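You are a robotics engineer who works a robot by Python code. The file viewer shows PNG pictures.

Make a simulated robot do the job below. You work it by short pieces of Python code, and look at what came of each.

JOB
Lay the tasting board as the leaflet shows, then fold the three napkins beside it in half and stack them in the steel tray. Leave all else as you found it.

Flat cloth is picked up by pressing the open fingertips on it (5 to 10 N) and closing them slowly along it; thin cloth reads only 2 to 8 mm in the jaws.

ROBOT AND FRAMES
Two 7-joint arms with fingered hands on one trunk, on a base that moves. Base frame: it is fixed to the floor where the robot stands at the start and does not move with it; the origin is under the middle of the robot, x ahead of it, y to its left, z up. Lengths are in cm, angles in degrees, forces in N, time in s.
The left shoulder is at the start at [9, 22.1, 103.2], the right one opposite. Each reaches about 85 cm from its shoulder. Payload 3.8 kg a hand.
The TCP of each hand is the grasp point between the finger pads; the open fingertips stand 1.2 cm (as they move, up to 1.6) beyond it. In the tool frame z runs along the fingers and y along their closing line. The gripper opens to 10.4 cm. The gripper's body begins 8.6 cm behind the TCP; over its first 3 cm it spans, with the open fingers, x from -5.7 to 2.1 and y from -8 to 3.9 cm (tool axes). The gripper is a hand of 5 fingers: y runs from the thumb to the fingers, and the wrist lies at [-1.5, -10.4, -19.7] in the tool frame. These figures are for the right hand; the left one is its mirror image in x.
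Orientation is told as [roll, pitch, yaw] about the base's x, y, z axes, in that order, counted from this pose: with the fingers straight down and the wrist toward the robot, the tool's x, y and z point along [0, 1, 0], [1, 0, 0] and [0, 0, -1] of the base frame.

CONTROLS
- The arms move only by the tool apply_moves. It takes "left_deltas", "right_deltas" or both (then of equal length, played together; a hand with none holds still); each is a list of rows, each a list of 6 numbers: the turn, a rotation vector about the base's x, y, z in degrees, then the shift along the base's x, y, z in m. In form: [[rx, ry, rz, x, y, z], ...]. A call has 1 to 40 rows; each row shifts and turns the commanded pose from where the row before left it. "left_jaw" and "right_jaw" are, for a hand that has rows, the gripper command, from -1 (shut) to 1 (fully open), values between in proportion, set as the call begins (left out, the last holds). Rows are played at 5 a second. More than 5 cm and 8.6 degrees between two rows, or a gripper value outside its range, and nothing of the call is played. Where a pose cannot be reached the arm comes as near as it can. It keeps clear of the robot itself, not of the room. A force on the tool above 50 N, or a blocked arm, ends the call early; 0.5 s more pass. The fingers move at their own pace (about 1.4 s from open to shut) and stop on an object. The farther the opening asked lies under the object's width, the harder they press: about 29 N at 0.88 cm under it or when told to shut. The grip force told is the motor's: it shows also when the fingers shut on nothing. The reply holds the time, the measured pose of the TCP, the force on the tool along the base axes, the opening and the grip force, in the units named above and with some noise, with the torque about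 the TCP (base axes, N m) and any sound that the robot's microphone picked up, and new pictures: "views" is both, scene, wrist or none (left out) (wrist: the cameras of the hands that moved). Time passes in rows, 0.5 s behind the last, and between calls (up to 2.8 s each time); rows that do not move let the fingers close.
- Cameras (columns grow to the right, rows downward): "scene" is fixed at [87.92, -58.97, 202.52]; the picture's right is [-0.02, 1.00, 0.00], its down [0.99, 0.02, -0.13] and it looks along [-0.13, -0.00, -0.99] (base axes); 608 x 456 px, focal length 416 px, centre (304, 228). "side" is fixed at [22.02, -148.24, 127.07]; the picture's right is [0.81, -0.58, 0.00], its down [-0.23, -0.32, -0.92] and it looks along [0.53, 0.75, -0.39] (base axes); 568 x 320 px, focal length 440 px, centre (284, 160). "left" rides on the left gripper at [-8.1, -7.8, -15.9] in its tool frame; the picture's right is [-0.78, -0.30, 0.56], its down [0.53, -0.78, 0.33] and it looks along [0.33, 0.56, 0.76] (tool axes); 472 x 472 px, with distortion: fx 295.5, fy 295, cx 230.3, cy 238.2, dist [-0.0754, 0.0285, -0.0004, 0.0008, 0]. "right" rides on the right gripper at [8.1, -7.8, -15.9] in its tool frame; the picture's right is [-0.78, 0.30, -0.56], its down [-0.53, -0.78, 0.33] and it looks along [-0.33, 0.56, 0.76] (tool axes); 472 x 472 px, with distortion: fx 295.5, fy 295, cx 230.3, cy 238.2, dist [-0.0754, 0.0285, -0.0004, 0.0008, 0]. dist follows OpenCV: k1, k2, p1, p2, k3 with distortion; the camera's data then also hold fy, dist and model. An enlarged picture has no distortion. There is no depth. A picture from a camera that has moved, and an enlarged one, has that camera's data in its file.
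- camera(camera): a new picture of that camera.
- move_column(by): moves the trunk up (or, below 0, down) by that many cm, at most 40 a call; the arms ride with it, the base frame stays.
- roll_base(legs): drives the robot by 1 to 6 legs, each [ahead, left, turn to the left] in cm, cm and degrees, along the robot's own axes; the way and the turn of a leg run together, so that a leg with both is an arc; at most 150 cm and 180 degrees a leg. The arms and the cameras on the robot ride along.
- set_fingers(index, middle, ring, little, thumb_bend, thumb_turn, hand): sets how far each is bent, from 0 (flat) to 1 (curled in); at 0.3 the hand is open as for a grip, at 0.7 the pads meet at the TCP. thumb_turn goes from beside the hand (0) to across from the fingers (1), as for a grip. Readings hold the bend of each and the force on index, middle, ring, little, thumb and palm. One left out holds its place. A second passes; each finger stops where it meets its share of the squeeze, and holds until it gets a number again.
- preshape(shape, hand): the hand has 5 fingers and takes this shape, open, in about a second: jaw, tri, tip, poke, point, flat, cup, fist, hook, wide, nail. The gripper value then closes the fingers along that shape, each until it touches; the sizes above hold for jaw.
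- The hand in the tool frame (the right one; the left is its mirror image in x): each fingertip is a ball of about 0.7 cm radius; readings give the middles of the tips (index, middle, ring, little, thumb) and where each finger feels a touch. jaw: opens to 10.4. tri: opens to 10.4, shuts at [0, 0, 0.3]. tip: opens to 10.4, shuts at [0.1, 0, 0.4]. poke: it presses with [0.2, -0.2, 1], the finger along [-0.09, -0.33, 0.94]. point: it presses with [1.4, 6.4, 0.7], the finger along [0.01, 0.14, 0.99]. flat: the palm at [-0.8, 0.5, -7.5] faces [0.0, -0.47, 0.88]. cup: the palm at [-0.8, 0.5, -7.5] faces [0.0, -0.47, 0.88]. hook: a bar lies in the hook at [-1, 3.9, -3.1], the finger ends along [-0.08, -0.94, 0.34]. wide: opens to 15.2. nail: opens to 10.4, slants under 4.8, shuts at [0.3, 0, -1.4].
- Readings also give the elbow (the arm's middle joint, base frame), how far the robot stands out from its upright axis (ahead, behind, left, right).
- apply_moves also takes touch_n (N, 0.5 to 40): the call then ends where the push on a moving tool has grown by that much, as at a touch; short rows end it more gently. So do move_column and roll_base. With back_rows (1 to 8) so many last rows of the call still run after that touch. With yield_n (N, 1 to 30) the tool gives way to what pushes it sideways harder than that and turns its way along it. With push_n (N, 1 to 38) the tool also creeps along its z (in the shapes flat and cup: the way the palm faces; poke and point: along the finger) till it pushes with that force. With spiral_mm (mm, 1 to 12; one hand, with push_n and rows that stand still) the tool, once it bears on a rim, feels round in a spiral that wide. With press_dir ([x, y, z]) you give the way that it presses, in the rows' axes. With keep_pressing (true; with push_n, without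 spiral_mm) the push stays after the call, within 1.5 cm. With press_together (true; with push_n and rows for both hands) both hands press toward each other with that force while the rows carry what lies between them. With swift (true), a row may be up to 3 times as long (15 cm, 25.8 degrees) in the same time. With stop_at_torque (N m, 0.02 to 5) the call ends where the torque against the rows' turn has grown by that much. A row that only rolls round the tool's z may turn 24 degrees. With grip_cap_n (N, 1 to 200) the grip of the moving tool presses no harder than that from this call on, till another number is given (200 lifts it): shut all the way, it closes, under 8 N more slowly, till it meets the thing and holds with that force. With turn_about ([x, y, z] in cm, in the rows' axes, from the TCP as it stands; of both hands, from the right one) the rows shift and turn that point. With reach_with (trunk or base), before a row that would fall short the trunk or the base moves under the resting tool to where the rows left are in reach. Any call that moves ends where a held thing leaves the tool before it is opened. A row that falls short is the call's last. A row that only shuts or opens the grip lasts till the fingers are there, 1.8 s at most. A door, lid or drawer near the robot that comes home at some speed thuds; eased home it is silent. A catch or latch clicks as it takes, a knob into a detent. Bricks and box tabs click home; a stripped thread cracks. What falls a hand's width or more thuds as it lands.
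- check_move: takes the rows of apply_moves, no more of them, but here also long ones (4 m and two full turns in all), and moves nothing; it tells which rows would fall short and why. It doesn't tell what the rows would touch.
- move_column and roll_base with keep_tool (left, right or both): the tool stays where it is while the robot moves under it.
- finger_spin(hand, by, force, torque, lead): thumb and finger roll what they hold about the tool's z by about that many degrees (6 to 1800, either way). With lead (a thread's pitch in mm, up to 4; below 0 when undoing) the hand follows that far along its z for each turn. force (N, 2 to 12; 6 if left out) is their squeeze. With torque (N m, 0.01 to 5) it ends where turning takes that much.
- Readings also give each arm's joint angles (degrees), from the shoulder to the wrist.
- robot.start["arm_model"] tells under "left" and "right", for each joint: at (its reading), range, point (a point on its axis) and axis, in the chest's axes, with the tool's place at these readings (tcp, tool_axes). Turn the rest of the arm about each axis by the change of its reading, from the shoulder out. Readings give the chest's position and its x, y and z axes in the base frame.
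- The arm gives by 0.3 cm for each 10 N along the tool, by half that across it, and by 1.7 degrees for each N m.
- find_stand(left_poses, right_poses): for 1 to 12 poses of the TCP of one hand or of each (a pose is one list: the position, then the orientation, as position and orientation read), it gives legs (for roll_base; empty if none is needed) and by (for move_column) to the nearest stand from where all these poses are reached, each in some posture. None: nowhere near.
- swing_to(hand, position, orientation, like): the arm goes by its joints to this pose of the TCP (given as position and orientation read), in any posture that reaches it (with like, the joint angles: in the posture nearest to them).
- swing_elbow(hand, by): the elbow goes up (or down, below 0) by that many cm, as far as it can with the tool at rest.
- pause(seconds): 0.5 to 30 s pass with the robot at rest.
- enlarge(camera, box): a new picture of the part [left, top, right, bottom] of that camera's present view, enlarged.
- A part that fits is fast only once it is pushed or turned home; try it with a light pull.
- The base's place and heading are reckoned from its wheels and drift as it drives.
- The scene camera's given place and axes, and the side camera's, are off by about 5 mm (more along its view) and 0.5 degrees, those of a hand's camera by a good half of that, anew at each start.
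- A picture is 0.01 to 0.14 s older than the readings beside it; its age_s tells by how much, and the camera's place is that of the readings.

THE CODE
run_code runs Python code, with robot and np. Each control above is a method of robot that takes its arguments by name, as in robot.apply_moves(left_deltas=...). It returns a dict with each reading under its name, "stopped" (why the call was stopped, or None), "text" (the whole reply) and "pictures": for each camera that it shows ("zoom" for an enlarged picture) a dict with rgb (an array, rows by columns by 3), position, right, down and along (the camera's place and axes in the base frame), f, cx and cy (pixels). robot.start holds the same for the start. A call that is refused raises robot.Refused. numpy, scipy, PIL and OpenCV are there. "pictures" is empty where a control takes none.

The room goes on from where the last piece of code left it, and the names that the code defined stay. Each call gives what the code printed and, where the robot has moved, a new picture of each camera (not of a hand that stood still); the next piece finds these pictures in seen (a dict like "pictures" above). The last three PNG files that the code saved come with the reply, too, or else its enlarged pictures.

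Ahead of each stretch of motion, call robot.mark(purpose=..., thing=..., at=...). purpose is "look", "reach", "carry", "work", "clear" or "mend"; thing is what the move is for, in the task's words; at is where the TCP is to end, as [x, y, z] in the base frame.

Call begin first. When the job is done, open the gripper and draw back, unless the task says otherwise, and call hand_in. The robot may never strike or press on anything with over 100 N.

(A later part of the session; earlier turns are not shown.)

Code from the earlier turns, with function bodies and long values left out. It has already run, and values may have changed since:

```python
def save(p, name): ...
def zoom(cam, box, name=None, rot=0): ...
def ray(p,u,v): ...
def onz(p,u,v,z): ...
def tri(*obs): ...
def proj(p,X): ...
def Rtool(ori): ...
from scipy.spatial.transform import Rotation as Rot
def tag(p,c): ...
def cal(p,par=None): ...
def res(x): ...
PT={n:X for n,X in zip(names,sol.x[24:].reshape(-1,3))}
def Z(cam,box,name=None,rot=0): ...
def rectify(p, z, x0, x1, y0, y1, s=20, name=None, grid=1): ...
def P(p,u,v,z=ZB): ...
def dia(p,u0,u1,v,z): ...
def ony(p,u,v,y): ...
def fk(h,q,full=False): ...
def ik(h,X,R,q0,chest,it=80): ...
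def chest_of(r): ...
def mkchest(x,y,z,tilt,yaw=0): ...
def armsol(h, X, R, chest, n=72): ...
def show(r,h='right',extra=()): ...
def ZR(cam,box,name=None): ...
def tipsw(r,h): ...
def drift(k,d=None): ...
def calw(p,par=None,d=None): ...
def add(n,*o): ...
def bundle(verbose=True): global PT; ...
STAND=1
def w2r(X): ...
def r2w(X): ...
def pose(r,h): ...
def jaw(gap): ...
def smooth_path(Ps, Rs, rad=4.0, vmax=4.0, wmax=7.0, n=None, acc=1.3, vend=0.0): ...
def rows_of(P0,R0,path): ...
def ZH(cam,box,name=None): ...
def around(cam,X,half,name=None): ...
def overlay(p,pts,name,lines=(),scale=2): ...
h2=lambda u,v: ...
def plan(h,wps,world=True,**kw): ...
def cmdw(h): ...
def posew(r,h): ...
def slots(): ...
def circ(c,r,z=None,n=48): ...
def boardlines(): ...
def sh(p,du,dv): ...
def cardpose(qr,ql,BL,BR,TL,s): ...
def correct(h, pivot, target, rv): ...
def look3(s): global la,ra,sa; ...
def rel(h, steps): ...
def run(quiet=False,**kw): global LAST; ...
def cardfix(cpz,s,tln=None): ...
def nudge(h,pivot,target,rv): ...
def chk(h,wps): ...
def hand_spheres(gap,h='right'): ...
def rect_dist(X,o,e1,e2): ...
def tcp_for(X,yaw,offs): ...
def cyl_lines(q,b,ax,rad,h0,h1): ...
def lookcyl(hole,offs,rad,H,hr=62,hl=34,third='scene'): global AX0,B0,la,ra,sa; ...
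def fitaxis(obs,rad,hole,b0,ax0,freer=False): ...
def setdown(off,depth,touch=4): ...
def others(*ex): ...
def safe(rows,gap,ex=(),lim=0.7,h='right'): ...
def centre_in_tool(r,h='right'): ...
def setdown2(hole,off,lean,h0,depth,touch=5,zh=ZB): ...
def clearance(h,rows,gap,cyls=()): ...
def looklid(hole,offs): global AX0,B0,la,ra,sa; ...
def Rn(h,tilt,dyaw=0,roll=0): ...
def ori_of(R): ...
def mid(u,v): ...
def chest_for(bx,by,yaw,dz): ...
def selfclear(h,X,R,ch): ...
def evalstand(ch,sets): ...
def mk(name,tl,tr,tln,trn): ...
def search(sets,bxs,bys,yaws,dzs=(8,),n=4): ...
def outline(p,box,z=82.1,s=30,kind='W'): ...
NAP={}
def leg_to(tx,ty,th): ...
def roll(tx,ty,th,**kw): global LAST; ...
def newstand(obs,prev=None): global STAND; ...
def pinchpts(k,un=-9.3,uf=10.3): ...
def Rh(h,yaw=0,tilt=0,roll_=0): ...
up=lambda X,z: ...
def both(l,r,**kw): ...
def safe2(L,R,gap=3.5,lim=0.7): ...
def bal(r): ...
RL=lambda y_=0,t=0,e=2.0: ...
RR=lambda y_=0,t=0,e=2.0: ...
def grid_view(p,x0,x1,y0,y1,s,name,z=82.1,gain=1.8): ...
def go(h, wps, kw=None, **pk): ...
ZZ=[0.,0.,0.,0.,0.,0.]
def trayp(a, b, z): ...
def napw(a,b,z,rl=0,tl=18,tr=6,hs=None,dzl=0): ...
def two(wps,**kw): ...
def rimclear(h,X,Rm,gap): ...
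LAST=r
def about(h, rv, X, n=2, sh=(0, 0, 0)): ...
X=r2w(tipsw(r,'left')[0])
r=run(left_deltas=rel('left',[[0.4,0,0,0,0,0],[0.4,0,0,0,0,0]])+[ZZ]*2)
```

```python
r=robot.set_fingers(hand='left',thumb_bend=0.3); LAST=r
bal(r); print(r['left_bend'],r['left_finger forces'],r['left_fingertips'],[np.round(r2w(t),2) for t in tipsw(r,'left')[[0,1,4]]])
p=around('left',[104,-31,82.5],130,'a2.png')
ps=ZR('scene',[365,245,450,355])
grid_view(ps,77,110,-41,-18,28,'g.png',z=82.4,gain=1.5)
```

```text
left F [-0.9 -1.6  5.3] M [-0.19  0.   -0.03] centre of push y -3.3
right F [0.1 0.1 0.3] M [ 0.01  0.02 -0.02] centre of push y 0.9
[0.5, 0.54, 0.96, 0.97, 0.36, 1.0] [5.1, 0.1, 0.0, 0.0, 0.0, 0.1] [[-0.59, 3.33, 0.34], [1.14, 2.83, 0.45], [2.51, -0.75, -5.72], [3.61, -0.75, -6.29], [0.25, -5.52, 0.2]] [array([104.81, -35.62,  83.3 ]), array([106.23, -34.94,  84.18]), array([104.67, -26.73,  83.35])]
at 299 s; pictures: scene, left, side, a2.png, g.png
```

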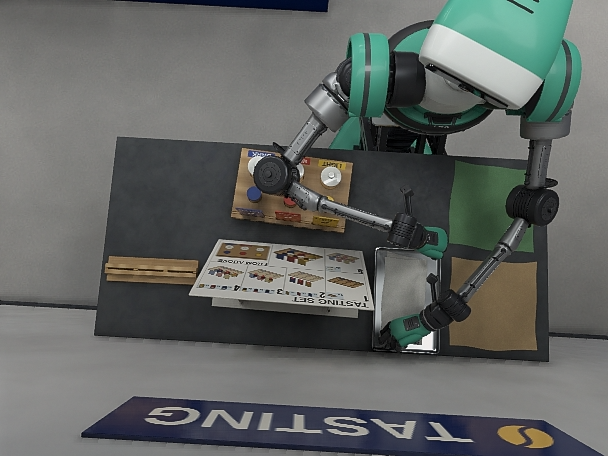

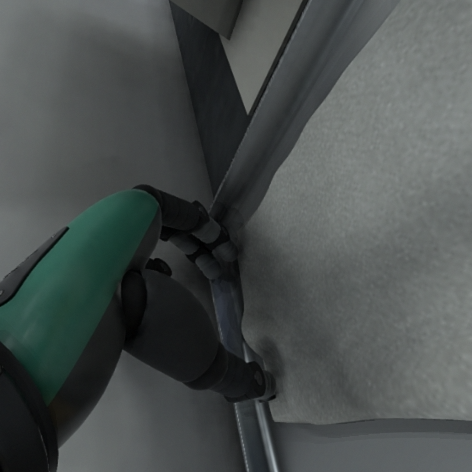

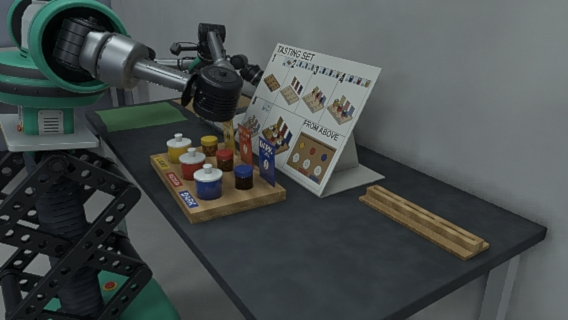

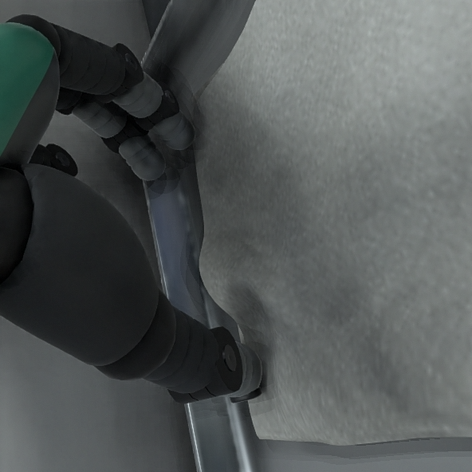

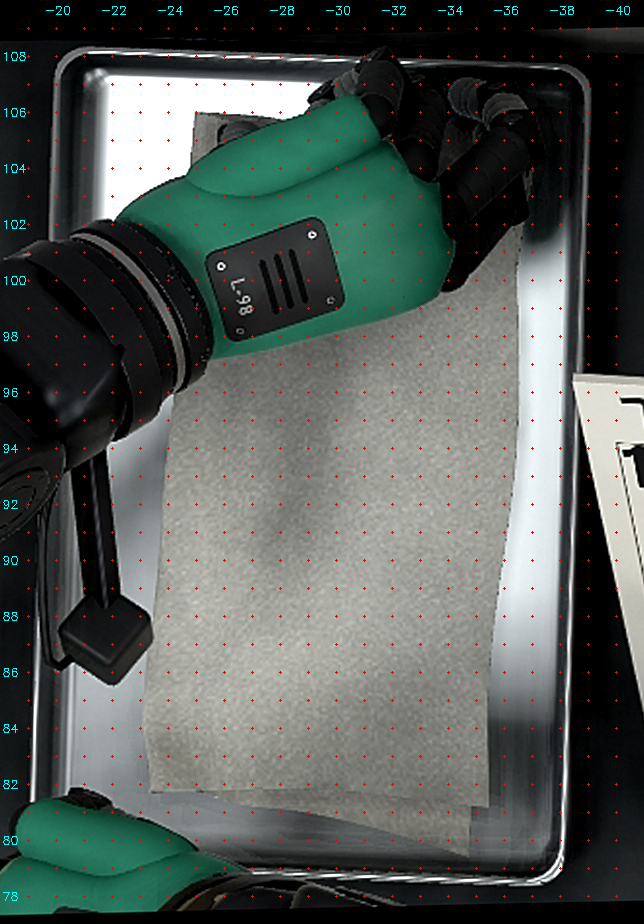

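```python
r=run(left_deltas=rel('left',[[-0.3,0,0,0,0.4,0],[-0.2,0,0,0,0.45,0],[0,0.45,0]]))
bal(r)
robot.mark(purpose='clear',thing='white napkin',at=[102.5,-22,90])
r=go('left',[[104.7,-30.9,85.8],((102.5,-18,90.5),Rh('left',-2,24,0))],vmax=2.5)
ps=ZR('scene',[365,245,450,355])
grid_view(ps,77,110,-41,-18,28,'g.png',z=82.5,gain=1.5)
```

```text
left t 300.3 world [104.84 -31.09  83.72] cmd [105.   -30.95  83.51] ori [35.4, -3.7, -85.6] F [-0.6, -1.6, 2.7]  gap 7.43 grip 1.3 [2.9, 0.1, 0.0, 0.1, 0.0, 0.0] q [68.8, 11.9, -60.5, 63.7, 61.3, -42.3, -56.7] elbow [68.72, -1.12, 99.34]
left F [-0.6 -1.6  2.7] M [-0.1   0.02 -0.02] centre of push y -3.1
right F [ 0.9 -0.1  0.4] M [0.   0.01 0.04] centre of push y 0.1
left t 301.4 world [104.83 -30.63  84.65] cmd [104.83 -30.63  84.65] ori [35.1, -3.4, -85.9] F [0.1, 0.1, 0.0]  gap 7.71 grip 0.1 [0.1, 0.0, 0.0, 0.0, 0.1, 0.1] q [69.4, 13.0, -59.9, 65.5, 61.4, -44.4, -56.1] elbow [68.88, -0.49, 99.56]
STOP stopped in row 3 (left hand): the held thing left the tool; the commanded pose is now the measured one
at 301 s; pictures: scene, left, side, g.png
```

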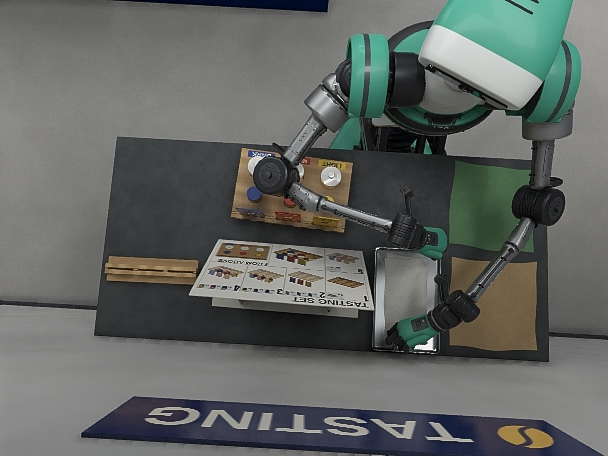

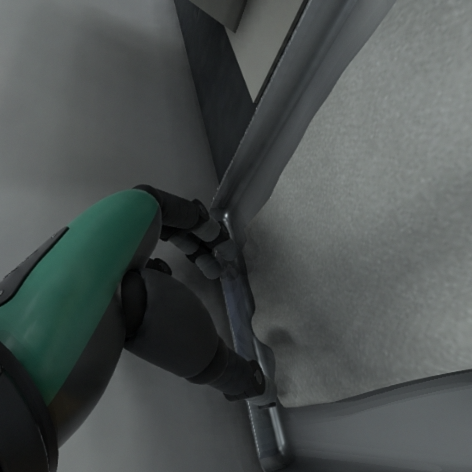

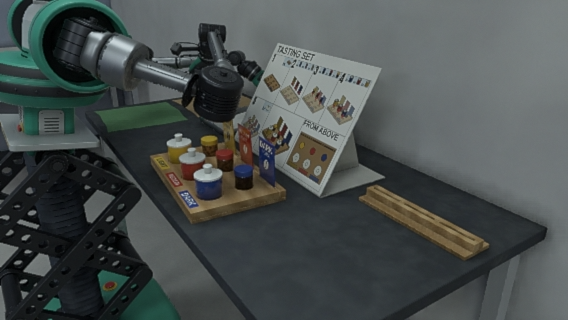

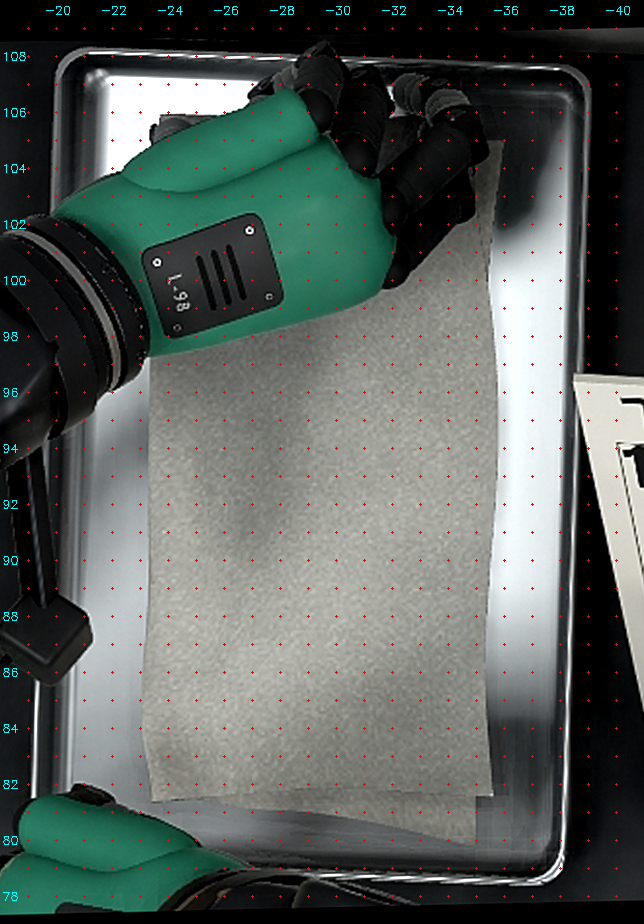

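```python
print(list(NAP.keys()))
for k in NAP: print(k,NAP[k],pinchpts(k))
ps=ZR('scene',[435,245,555,365],'a1.png')
grid_view(ps,77,111,-20,12,26,'g.png',gain=1.5)
```

```text
['W', 'G', 'B']
W (array([ 64.24, -31.86]), array([ 1.  , -0.03]), array([0.03, 1.  ]), np.float64(-12.062484630443851), np.float64(13.35718101362013)) (array([ 54.94, -31.79,   0.  ]), array([ 74.52, -32.5 ,   0.  ]), np.float64(-1.6434828656623464))
G (array([65.28, -2.88]), array([ 1. , -0.1]), array([0.1, 1. ]), np.float64(-12.054266739343715), np.float64(13.363652641130377)) (array([56.01, -2.16,  0.  ]), array([75.5 , -4.24,  0.  ]), np.float64(-5.670045119782855))
B (array([93.74, -3.91]), array([ 1.  , -0.04]), array([0.04, 1.  ]), np.float64(-12.046744794717611), np.float64(13.327109837349878)) (array([84.44, -3.71,  0.  ]), array([104.02,  -4.71,   0.  ]), np.float64(-2.4870284969887204))
at 301 s; pictures: a1.png, g.png
```

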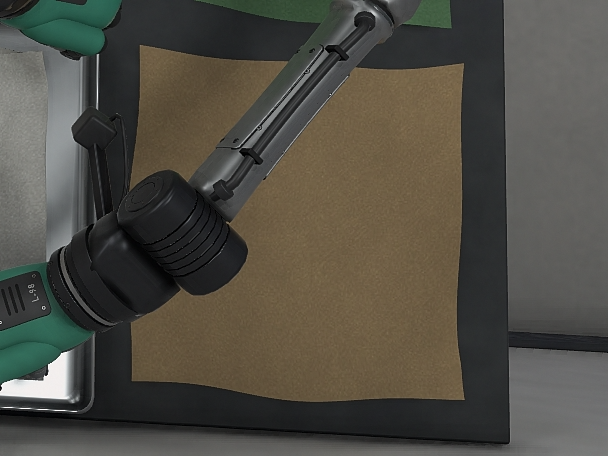

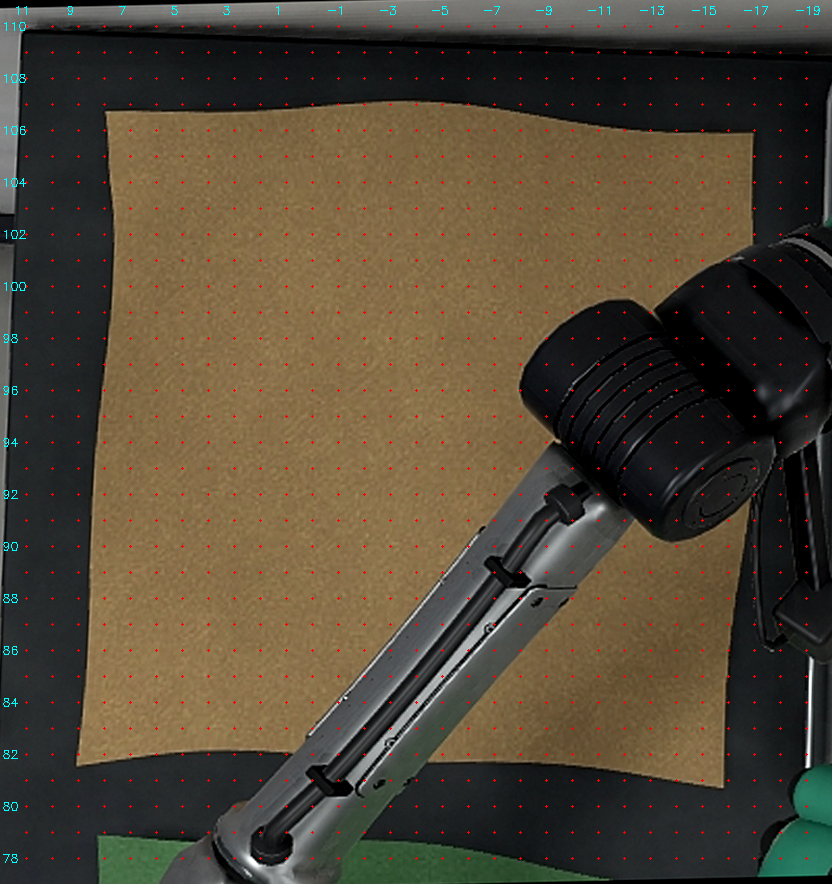

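```python
def napset(Pn,Pf,tl,tr):
    Pn=np.array([*Pn,0.]); Pf=np.array([*Pf,0.]); ax=(Pf-Pn)/np.linalg.norm(Pf-Pn); lat=np.array([-ax[1],ax[0],0]); yaw=np.degrees(np.arctan2(ax[1],ax[0]))
    def f(sl,sr,zl,zr,rl=0,rr=0):
        return (Pf+sl*lat+[0,0,zl],Rh('left',yaw,tl,rl)),(Pn+sr*lat+[0,0,zr],Rh('right',yaw,tr,rr))
    return f,ax,lat,yaw
NB,axB,latB,yawB=napset((84.7,-3.62),(103.7,-4.58),18,4)
robot.mark(purpose='reach',thing='brown napkin',at=list(NB(1.68,1.95,83.9,83.8)[0][0]))
w1=NB(-6,-6,89.5,90,0,2); w2=NB(1.68,1.95,86,86,0,3); w3=NB(1.68,1.95,84.0,83.9,0,3)
L,R=both([[104.3,-29.5,87.5],w1[0],w2[0],w3[0]],[w1[1],w2[1],w3[1]],vmax=3.5)
if safe2(L,R,gap=10.4):
    r=run(left_deltas=L,right_deltas=R,left_jaw=1,right_jaw=1)
    for h in('left','right'): print(h,r[h+'_shape'],[np.round(r2w(t),2) for t in tipsw(r,h)[[0,1,4]]])
ps=ZR('scene',[365,245,450,355])
grid_view(ps,77,110,-41,-18,28,'g.png',z=82.5,gain=1.5)
```

```text
12 L {'wall': (1.0, 0, 11)} R {} ['every row is in reach']
left t 304.3 world [103.6   -2.74  83.9 ] cmd [103.78  -2.9   84.  ] ori [18.0, -0.2, -93.6] F [0.1, 0.0, -0.4]  gap 10.37 grip 0.0 [0.0, 0.1, 0.0, 0.0, 0.1, 0.1] q [73.4, 30.8, -48.2, 47.2, 92.1, -75.8, -95.3] elbow [67.74, 8.24, 102.95]
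right t 304.3 world [85.21 -1.76 83.95] cmd [84.8  -1.67 83.9 ] ori [-3.7, -2.4, 86.6] F [-0.5, 0.0, -0.3]  gap 9.78 grip 0.0 [0.1, 0.1, 0.0, 0.1, 0.0, 0.0] q [82.2, -5.6, -83.2, 62.6, 83.6, -51.7, -25.9] elbow [69.9, -43.07, 104.34]
left tri [array([102.59,  -8.64,  83.29]), array([104.37,  -8.73,  83.8 ]), array([103.84,   3.22,  83.59])]
right tri [array([84.58,  4.02, 83.78]), array([86.38,  4.16, 83.95]), array([84.96, -7.72, 83.58])]
at 304 s; pictures: scene, right, left, side, g.png
```

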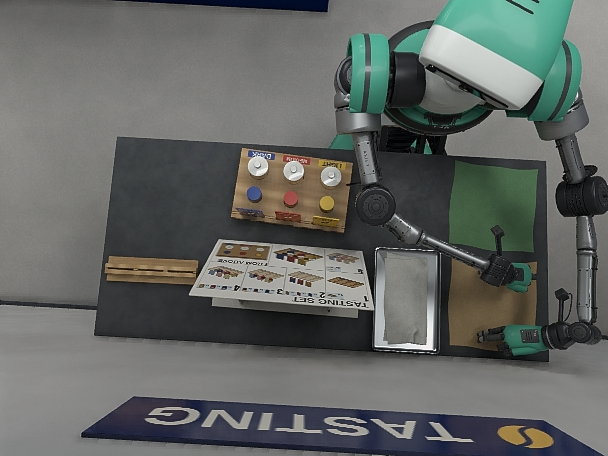

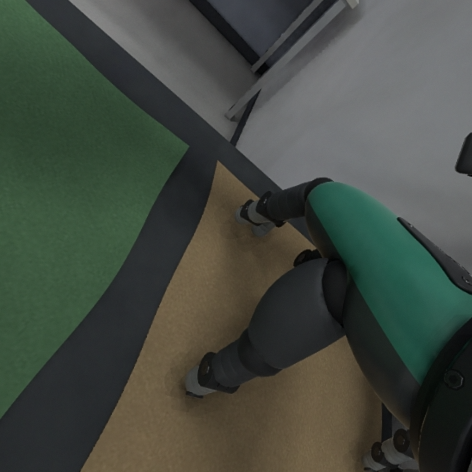

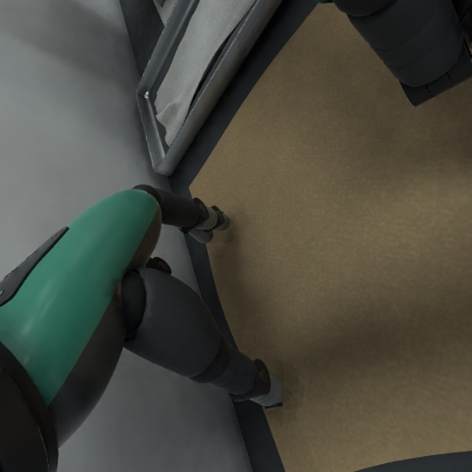

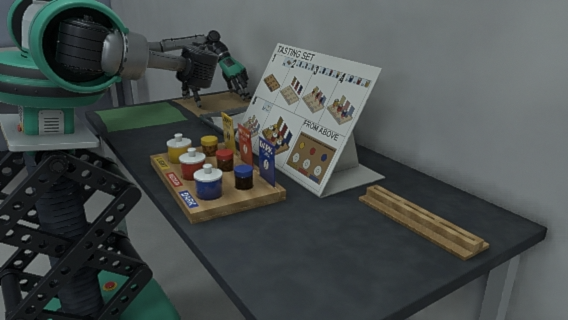

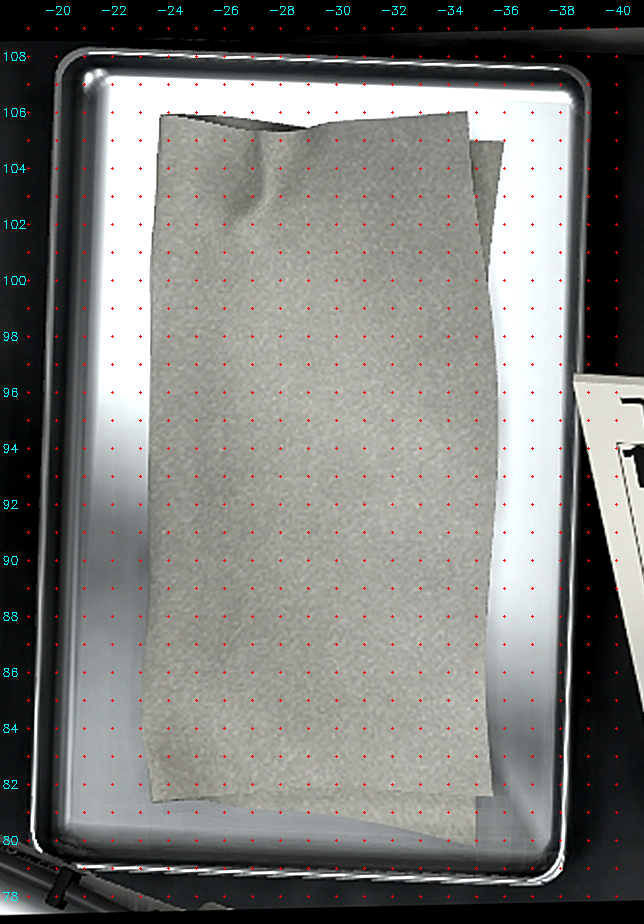

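```python
pl=tag(seen['left'],'left'); pr=tag(seen['right'],'right'); pl['stand']=STAND; pr['stand']=STAND
print(onz(calw(pr),218,160,82.1),PT['B nl'],onz(calw(pl),189,186,82.1),PT['B fr'])
robot.mark(purpose='work',thing='brown napkin',at=list(NB(4.9,5.15,83.4,83.4)[0][0]))
r=run(left_deltas=rel('left',[[0.4,0,0,0.1,0,-0.15],[0.3,0,0,0.1,0,-0.1]]),right_deltas=rel('right',[[0.8,0,0,-0.15,0,-0.2],[0.7,0,0,-0.15,0,-0.15]]))
r=run(left_deltas=[ZZ]*3,right_deltas=[ZZ]*3,push_n=3,press_dir=[0,0,-1])
bal(r)
for h in('left','right'): print(h,r[h+'_shape'],[np.round(r2w(t),2) for t in tipsw(r,h)[[0,1,4]]])
```

```text
[81.62  9.19 82.1 ] [81.61  9.06 82.1 ] [105.93 -16.96  82.1 ] [105.92 -16.91  82.1 ]
left t 305.4 world [103.78  -2.76  83.62] cmd [103.98  -2.9   83.75] ori [18.1, 0.3, -93.6] F [-0.2, 0.4, 1.2]  gap 10.37 grip 0.0 [0.0, 0.0, 0.1, 0.1, 0.1, 0.0] q [73.8, 30.1, -48.5, 45.9, 91.7, -75.6, -95.9] elbow [67.86, 7.93, 103.01]
right t 305.4 world [85.01 -1.57 83.64] cmd [84.5  -1.67 83.55] ori [-3.5, -4.1, 86.6] F [-0.2, 0.1, 0.4]  gap 9.78 grip 0.1 [0.0, 0.0, 0.0, 0.0, 0.0, 0.0] q [83.9, -4.2, -86.6, 64.1, 87.4, -47.8, -25.8] elbow [70.27, -43.63, 104.96]
left t 306.4 world [103.69  -2.73  83.31] cmd [103.69  -2.73  83.31] ori [18.1, 0.3, -93.6] F [0.1, -0.5, 0.4] [0.04, -0.2, -0.01] gap 10.37 grip 0.1 [0.0, 0.0, 0.1, 0.0, 0.0, 0.0] q [73.6, 29.9, -48.4, 45.5, 91.6, -75.4, -96.2] elbow [67.66, 8.02, 103.14]
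right t 306.4 world [84.99 -1.6  83.47] cmd [84.99 -1.6  83.47] ori [-3.5, -4.0, 86.6] F [0.5, -0.5, 2.4] [0.17, 0.05, 0.6] gap 9.76 grip 0.1 [0.0, 0.0, 0.1, 0.0, 0.1, 0.1] q [83.5, -4.4, -86.7, 63.8, 87.2, -47.7, -26.1] elbow [69.82, -43.92, 105.08]
left F [ 0.1 -0.5  0.4] M [0.01 0.01 0.  ] centre of push y 1.6
right F [ 0.5 -0.5  2.4] M [-0.11  0.01  0.01] centre of push y -4.4
left tri [array([102.68,  -8.62,  82.65]), array([104.46,  -8.72,  83.16]), array([103.93,   3.23,  83.05])]
right tri [array([84.36,  4.18, 83.47]), array([86.16,  4.31, 83.63]), array([84.85, -7.59, 83.03])]
at 306 s; pictures: scene, right, left, side
```

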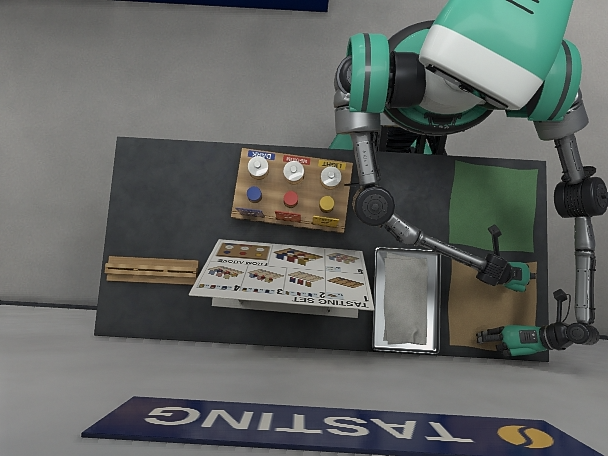

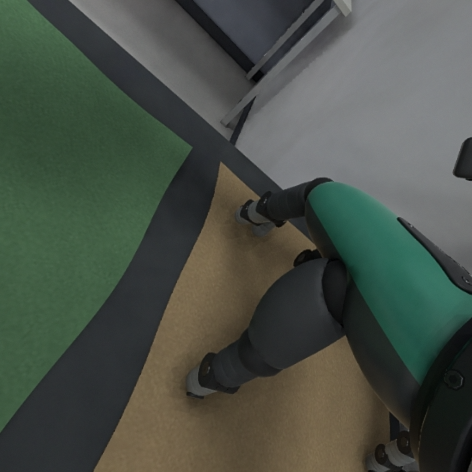

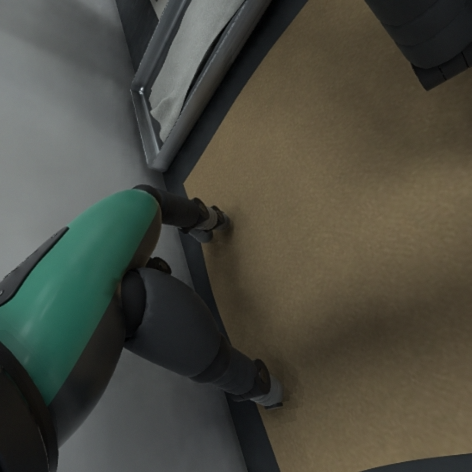

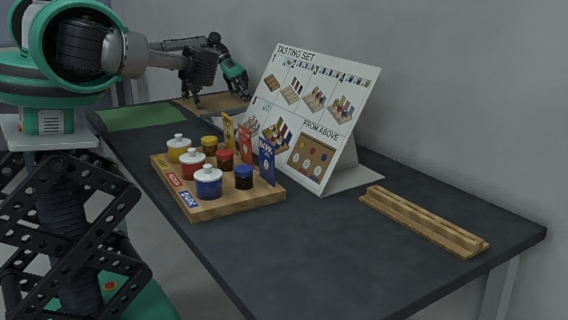

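```python
r=run(left_deltas=[ZZ]*2,right_deltas=[ZZ]*2,push_n=3.5,press_dir=[0,0,-1])
bal(r)
for h in('left','right'): print(h,r[h+'_shape'],[np.round(r2w(t),2) for t in tipsw(r,h)[[0,1,4]]])
if r['left_force'][2]>1.5 and r['right_force'][2]>1.5:
    st=[list(latB*0.4)]*8
    r=run(left_deltas=rel('left',st),right_deltas=rel('right',st),push_n=3.5,press_dir=[0,0,-1])
    bal(r)
    for h in('left','right'): print(h,r[h+'_shape'],[np.round(r2w(t),2) for t in tipsw(r,h)[[0,1,4]]])
    p=around('left',[102,-3,82.5],150,'a2.png')
    p=around('right',[84,-2,82.5],150,'a3.png')
    ps=ZR('scene',[435,245,555,365]); grid_view(ps,77,111,-20,12,26,'g.png',gain=1.5)
```

```text
left t 309.1 world [103.77  -2.78  83.2 ] cmd [103.77  -2.78  83.2 ] ori [17.9, 0.3, -93.6] F [-0.4, -0.2, 3.5] [-0.12, 0.55, 1.49] gap 10.4 grip 0.1 [0.3, 0.1, 0.1, 0.0, 0.0, 0.0] q [73.5, 29.7, -48.4, 45.0, 91.7, -75.3, -96.6] elbow [67.95, 7.92, 102.86]
right t 309.1 world [84.96 -1.66 83.18] cmd [84.96 -1.66 83.18] ori [-3.6, -3.9, 86.7] F [-0.4, 0.0, 2.8] [-0.17, -0.43, 2.31] gap 9.37 grip 0.0 [0.0, 0.1, 0.1, 0.1, 0.1, 0.1] q [83.5, -4.4, -86.7, 63.7, 87.2, -47.8, -26.1] elbow [69.82, -43.92, 105.08]
left F [-0.4 -0.2  3.5] M [-0.17  0.03 -0.04] centre of push y -4.8
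right F [-0.4  0.   2.8] M [-0.12  0.06 -0.05] centre of push y -4.3
left tri [array([102.76,  -8.67,  82.54]), array([104.54,  -8.77,  83.04]), array([104.01,   3.18,  82.94])]
right tri [array([84.32,  4.13, 83.17]), array([86.12,  4.27, 83.33]), array([84.63, -7.29, 82.76])]
left t 311.2 world [104.02   0.25  83.23] cmd [104.02   0.25  83.23] ori [18.1, 0.1, -93.8] F [-0.1, -2.5, 3.7]  gap 10.4 grip 0.0 [0.1, 0.1, 0.0, 0.0, 0.0, 0.0] q [74.9, 29.9, -47.0, 39.3, 92.3, -77.7, -101.8] elbow [67.9, 7.95, 103.37]
right t 311.2 world [85.09  1.46 83.36] cmd [85.09  1.46 83.36] ori [-3.5, -3.6, 86.5] F [-1.4, -1.9, 2.6]  gap 9.49 grip 0.1 [0.1, 0.0, 0.0, 0.0, 0.2, 0.0] q [83.1, -12.1, -85.6, 53.8, 87.7, -48.4, -29.0] elbow [69.06, -39.87, 104.92]
left F [-0.1 -2.5  3.7] M [-0.26  0.03 -0.01] centre of push y -6.3
right F [-1.4 -1.9  2.6] M [-0.2   0.02  0.  ] centre of push y -6.9
left tri [array([102.99,  -5.65,  82.59]), array([104.76,  -5.74,  83.1 ]), array([104.28,   6.2 ,  82.95])]
right tri [array([84.46,  7.24, 83.32]), array([86.27,  7.38, 83.48]), array([84.84, -4.27, 82.91])]
at 312 s; pictures: scene, right, left, side, a2.png, a3.png, g.png
```

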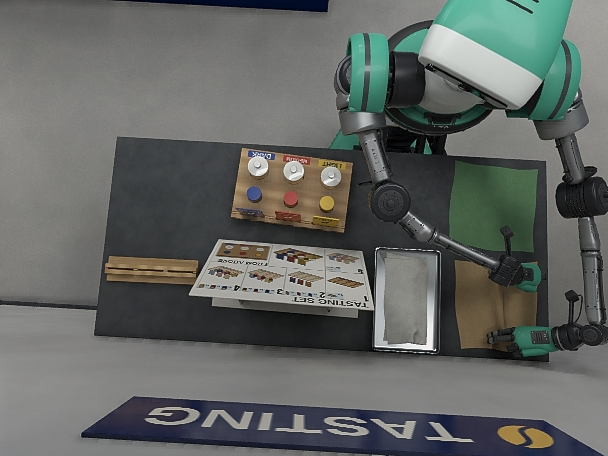

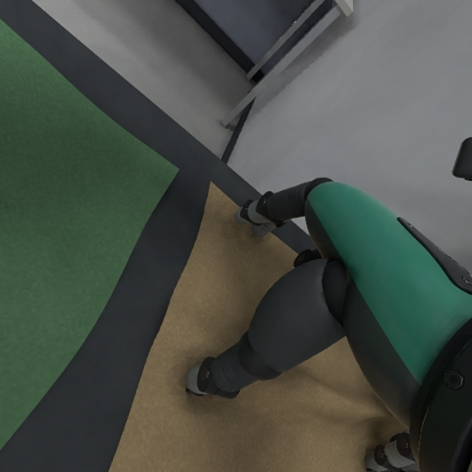

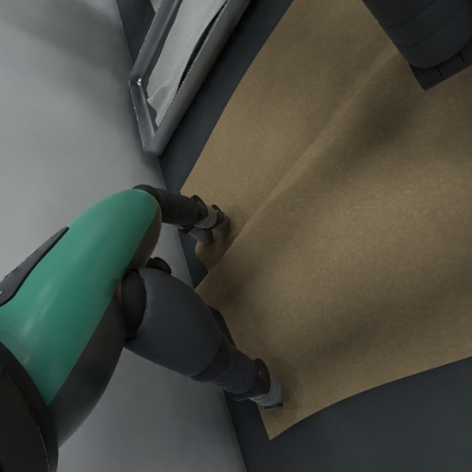

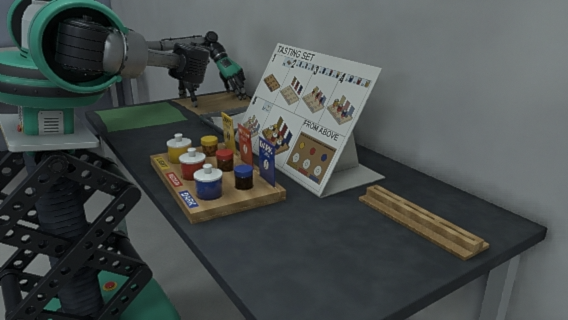

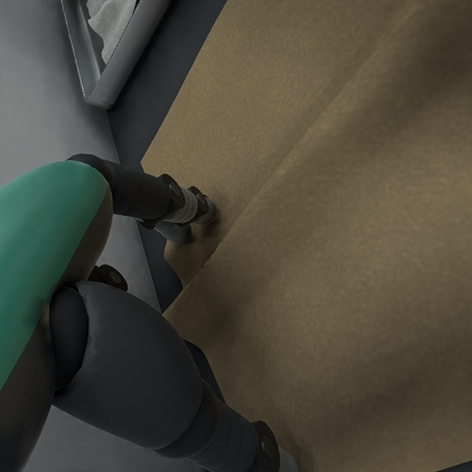

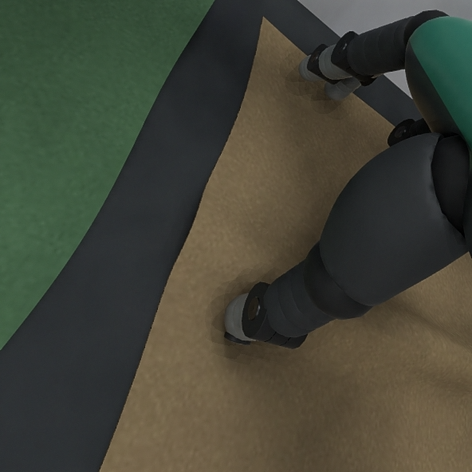

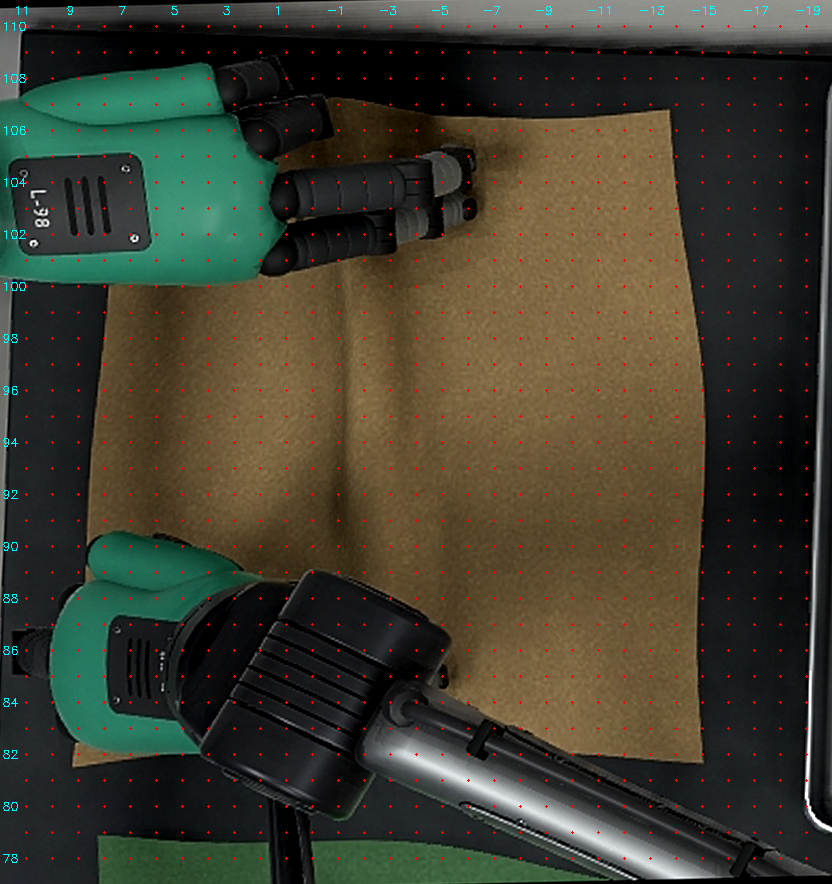

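```python
robot.mark(purpose='work',thing='brown napkin',at=[103.9,-2.7,83.5])
yl=cmdw('left')[0]; 
lw=[([yl[0],yl[1]-0.2,83.55],Rh('left',yawB,18,0)),([103.85,-2.7,83.55],Rh('left',yawB,18,0))]
rw=[([85.0,1.0,83.9],Rh('right',yawB,4,3)),([84.6,-5.0,83.95],Rh('right',yawB,3,-2.0)),([84.6,-5.1,83.7],Rh('right',yawB,3,-2.0))]
lw=[(np.array(a),b) for a,b in lw]; rw=[(np.array(a),b) for a,b in rw]
L,R=both(lw,rw,vmax=1.8,rad=0.3)
r=run(left_deltas=L,right_deltas=R)
if r['stopped']:
    L,R=both(lw[1:],rw[1:],vmax=1.8,rad=0.3); r=run(left_deltas=L,right_deltas=R)
for h in('left','right'): print(h,r[h+'_shape'],[np.round(r2w(t),2) for t in tipsw(r,h)[[0,1,4]]])
p=around('left',[103,-3,83],130,'a2.png')
p=around('right',[84,-4,82.5],150,'a3.png')
ps=ZR('scene',[435,245,555,365]); grid_view(ps,77,111,-20,12,26,'g.png',gain=1.5)
```

```text
left t 313.8 world [103.65  -2.36  83.44] cmd [103.85  -2.7   83.55] ori [18.2, 0.0, -93.6] F [0.6, 2.3, 3.7]  gap 10.11 grip 0.1 [0.7, 0.1, 0.1, 0.1, 0.1, 0.0] q [73.0, 30.1, -47.0, 45.5, 91.3, -75.9, -96.8] elbow [67.65, 7.76, 102.59]
right t 313.8 world [84.8  -4.9  83.41] cmd [84.6 -5.1 83.7] ori [-3.0, 2.3, 86.6] F [-0.2, 0.6, 0.4]  gap 10.36 grip 0.0 [0.0, 0.0, 0.0, 0.0, 0.0, 0.0] q [85.1, -1.7, -86.7, 67.2, 85.6, -54.5, -23.4] elbow [70.12, -45.11, 105.38]
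left tri [array([102.81,  -7.3 ,  82.7 ]), array([104.42,  -8.35,  83.32]), array([103.9 ,   3.6 ,  83.15])]
right tri [array([84.17,  0.85, 82.78]), array([85.97,  1.  , 82.91]), array([ 84.59, -10.97,  83.51])]
at 314 s; pictures: scene, right, left, side, a2.png, a3.png, g.png
```

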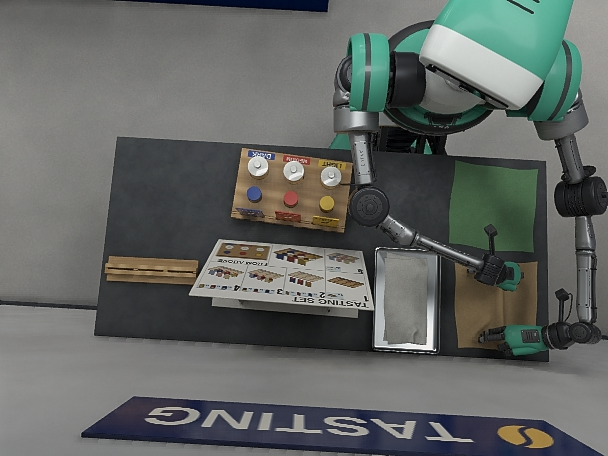

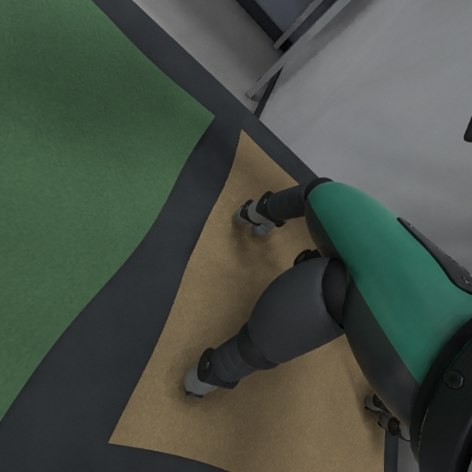

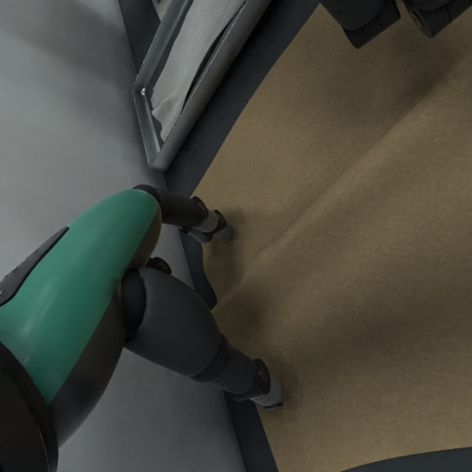

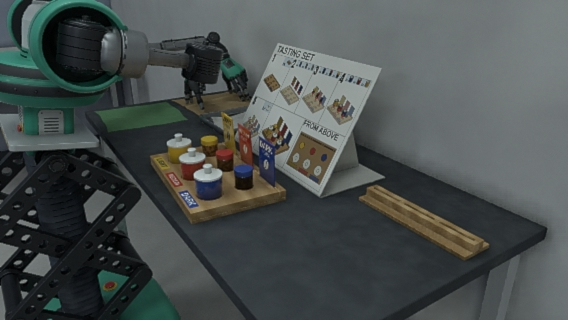

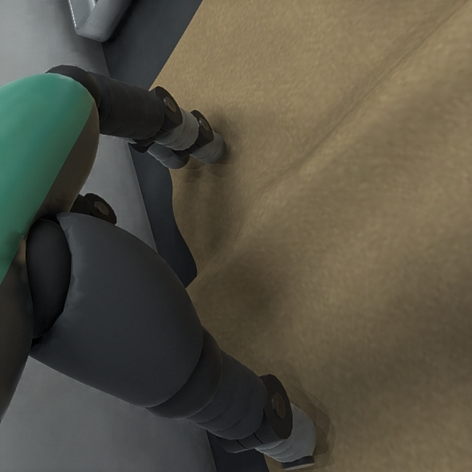

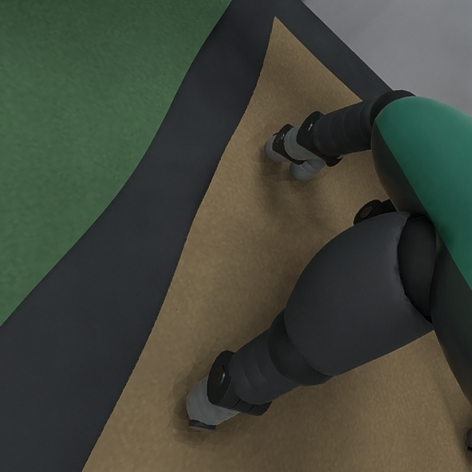

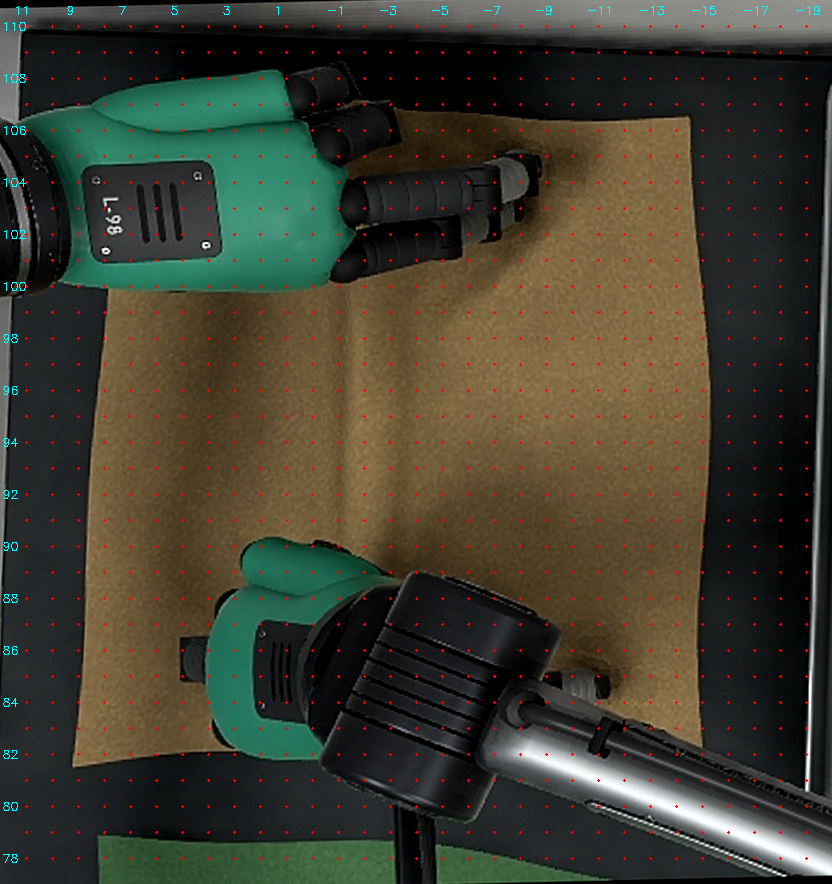

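```python
r=run(left_deltas=[ZZ]*3,right_deltas=[ZZ]*3,push_n=3.5,press_dir=[0,0,-1])
bal(r)
if r['right_force'][2]<2: 
    r=run(left_deltas=[ZZ]*2,right_deltas=[ZZ]*2,push_n=3.5,press_dir=[0,0,-1]); bal(r)
if r['left_force'][2]>1.5 and r['right_force'][2]>1.5:
    r=run(left_deltas=rel('left',[list(latB*0.25)]*7),right_deltas=rel('right',[list(-latB*0.39)]*7),push_n=3.5,press_dir=[0,0,-1])
    bal(r)
for h in('left','right'): print(h,r[h+'_shape'],[np.round(r2w(t),2) for t in tipsw(r,h)[[0,1,4]]])
p=around('left',[102,-3,82.5],150,'a2.png')
p=around('right',[84,-4,82.5],150,'a3.png')
ps=ZR('scene',[435,245,555,365]); grid_view(ps,77,111,-20,12,26,'g.png',gain=1.5)
```

```text
left t 315.0 world [103.63  -2.41  83.47] cmd [103.63  -2.41  83.47] ori [18.2, -0.1, -93.6] F [0.3, 2.1, 4.5] [0.43, 1.46, 3.8] gap 10.16 grip 0.1 [0.1, 0.0, 0.1, 0.0, 0.0, 0.0] q [73.0, 30.0, -47.0, 45.4, 91.3, -76.0, -96.8] elbow [67.65, 7.76, 102.59]
right t 315.0 world [84.69 -4.75 83.32] cmd [84.69 -4.75 83.32] ori [-3.1, 2.1, 86.7] F [0.1, -1.0, 2.3] [-0.21, -0.19, 2.19] gap 10.33 grip 0.1 [0.0, 0.1, 0.1, 0.0, 0.1, 0.1] q [84.9, -1.6, -86.6, 67.2, 85.5, -54.1, -23.6] elbow [70.56, -44.99, 105.38]
left F [0.3 2.1 4.5] M [-0.22  0.04  0.04] centre of push y -5.4
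right F [ 0.1 -1.   2.3] M [ 0.18 -0.04  0.01] centre of push y 8.3
left t 316.9 world [103.65  -0.86  83.4 ] cmd [103.65  -0.86  83.4 ] ori [18.1, -0.2, -93.7] F [-0.4, -1.8, 3.9]  gap 10.15 grip 0.0 [2.0, 0.0, 0.0, 0.0, 0.0, 0.1] q [73.8, 29.9, -46.3, 42.0, 91.7, -77.3, -99.8] elbow [67.6, 8.11, 102.99]
right t 316.9 world [84.55 -7.43 83.17] cmd [84.55 -7.43 83.17] ori [-2.8, 1.7, 86.7] F [-0.1, 3.1, 4.8]  gap 10.27 grip 0.0 [0.1, 0.7, 0.0, 0.1, 0.1, 0.0] q [84.2, 4.1, -86.2, 73.5, 85.1, -54.3, -23.0] elbow [70.28, -48.03, 105.08]
left F [-0.4 -1.8  3.9] M [-0.27  0.07 -0.01] centre of push y -6.4
right F [-0.1  3.1  4.8] M [ 0.29 -0.07 -0.01] centre of push y 5.3
left tri [array([102.85,  -5.96,  82.73]), array([104.4 ,  -6.85,  83.3 ]), array([103.9 ,   5.1 ,  83.09])]
right tri [array([84.07, -1.49, 82.63]), array([85.7 , -1.54, 82.62]), array([ 84.35, -13.5 ,  83.2 ])]
at 317 s; pictures: scene, right, left, side, a2.png, a3.png, g.png
```

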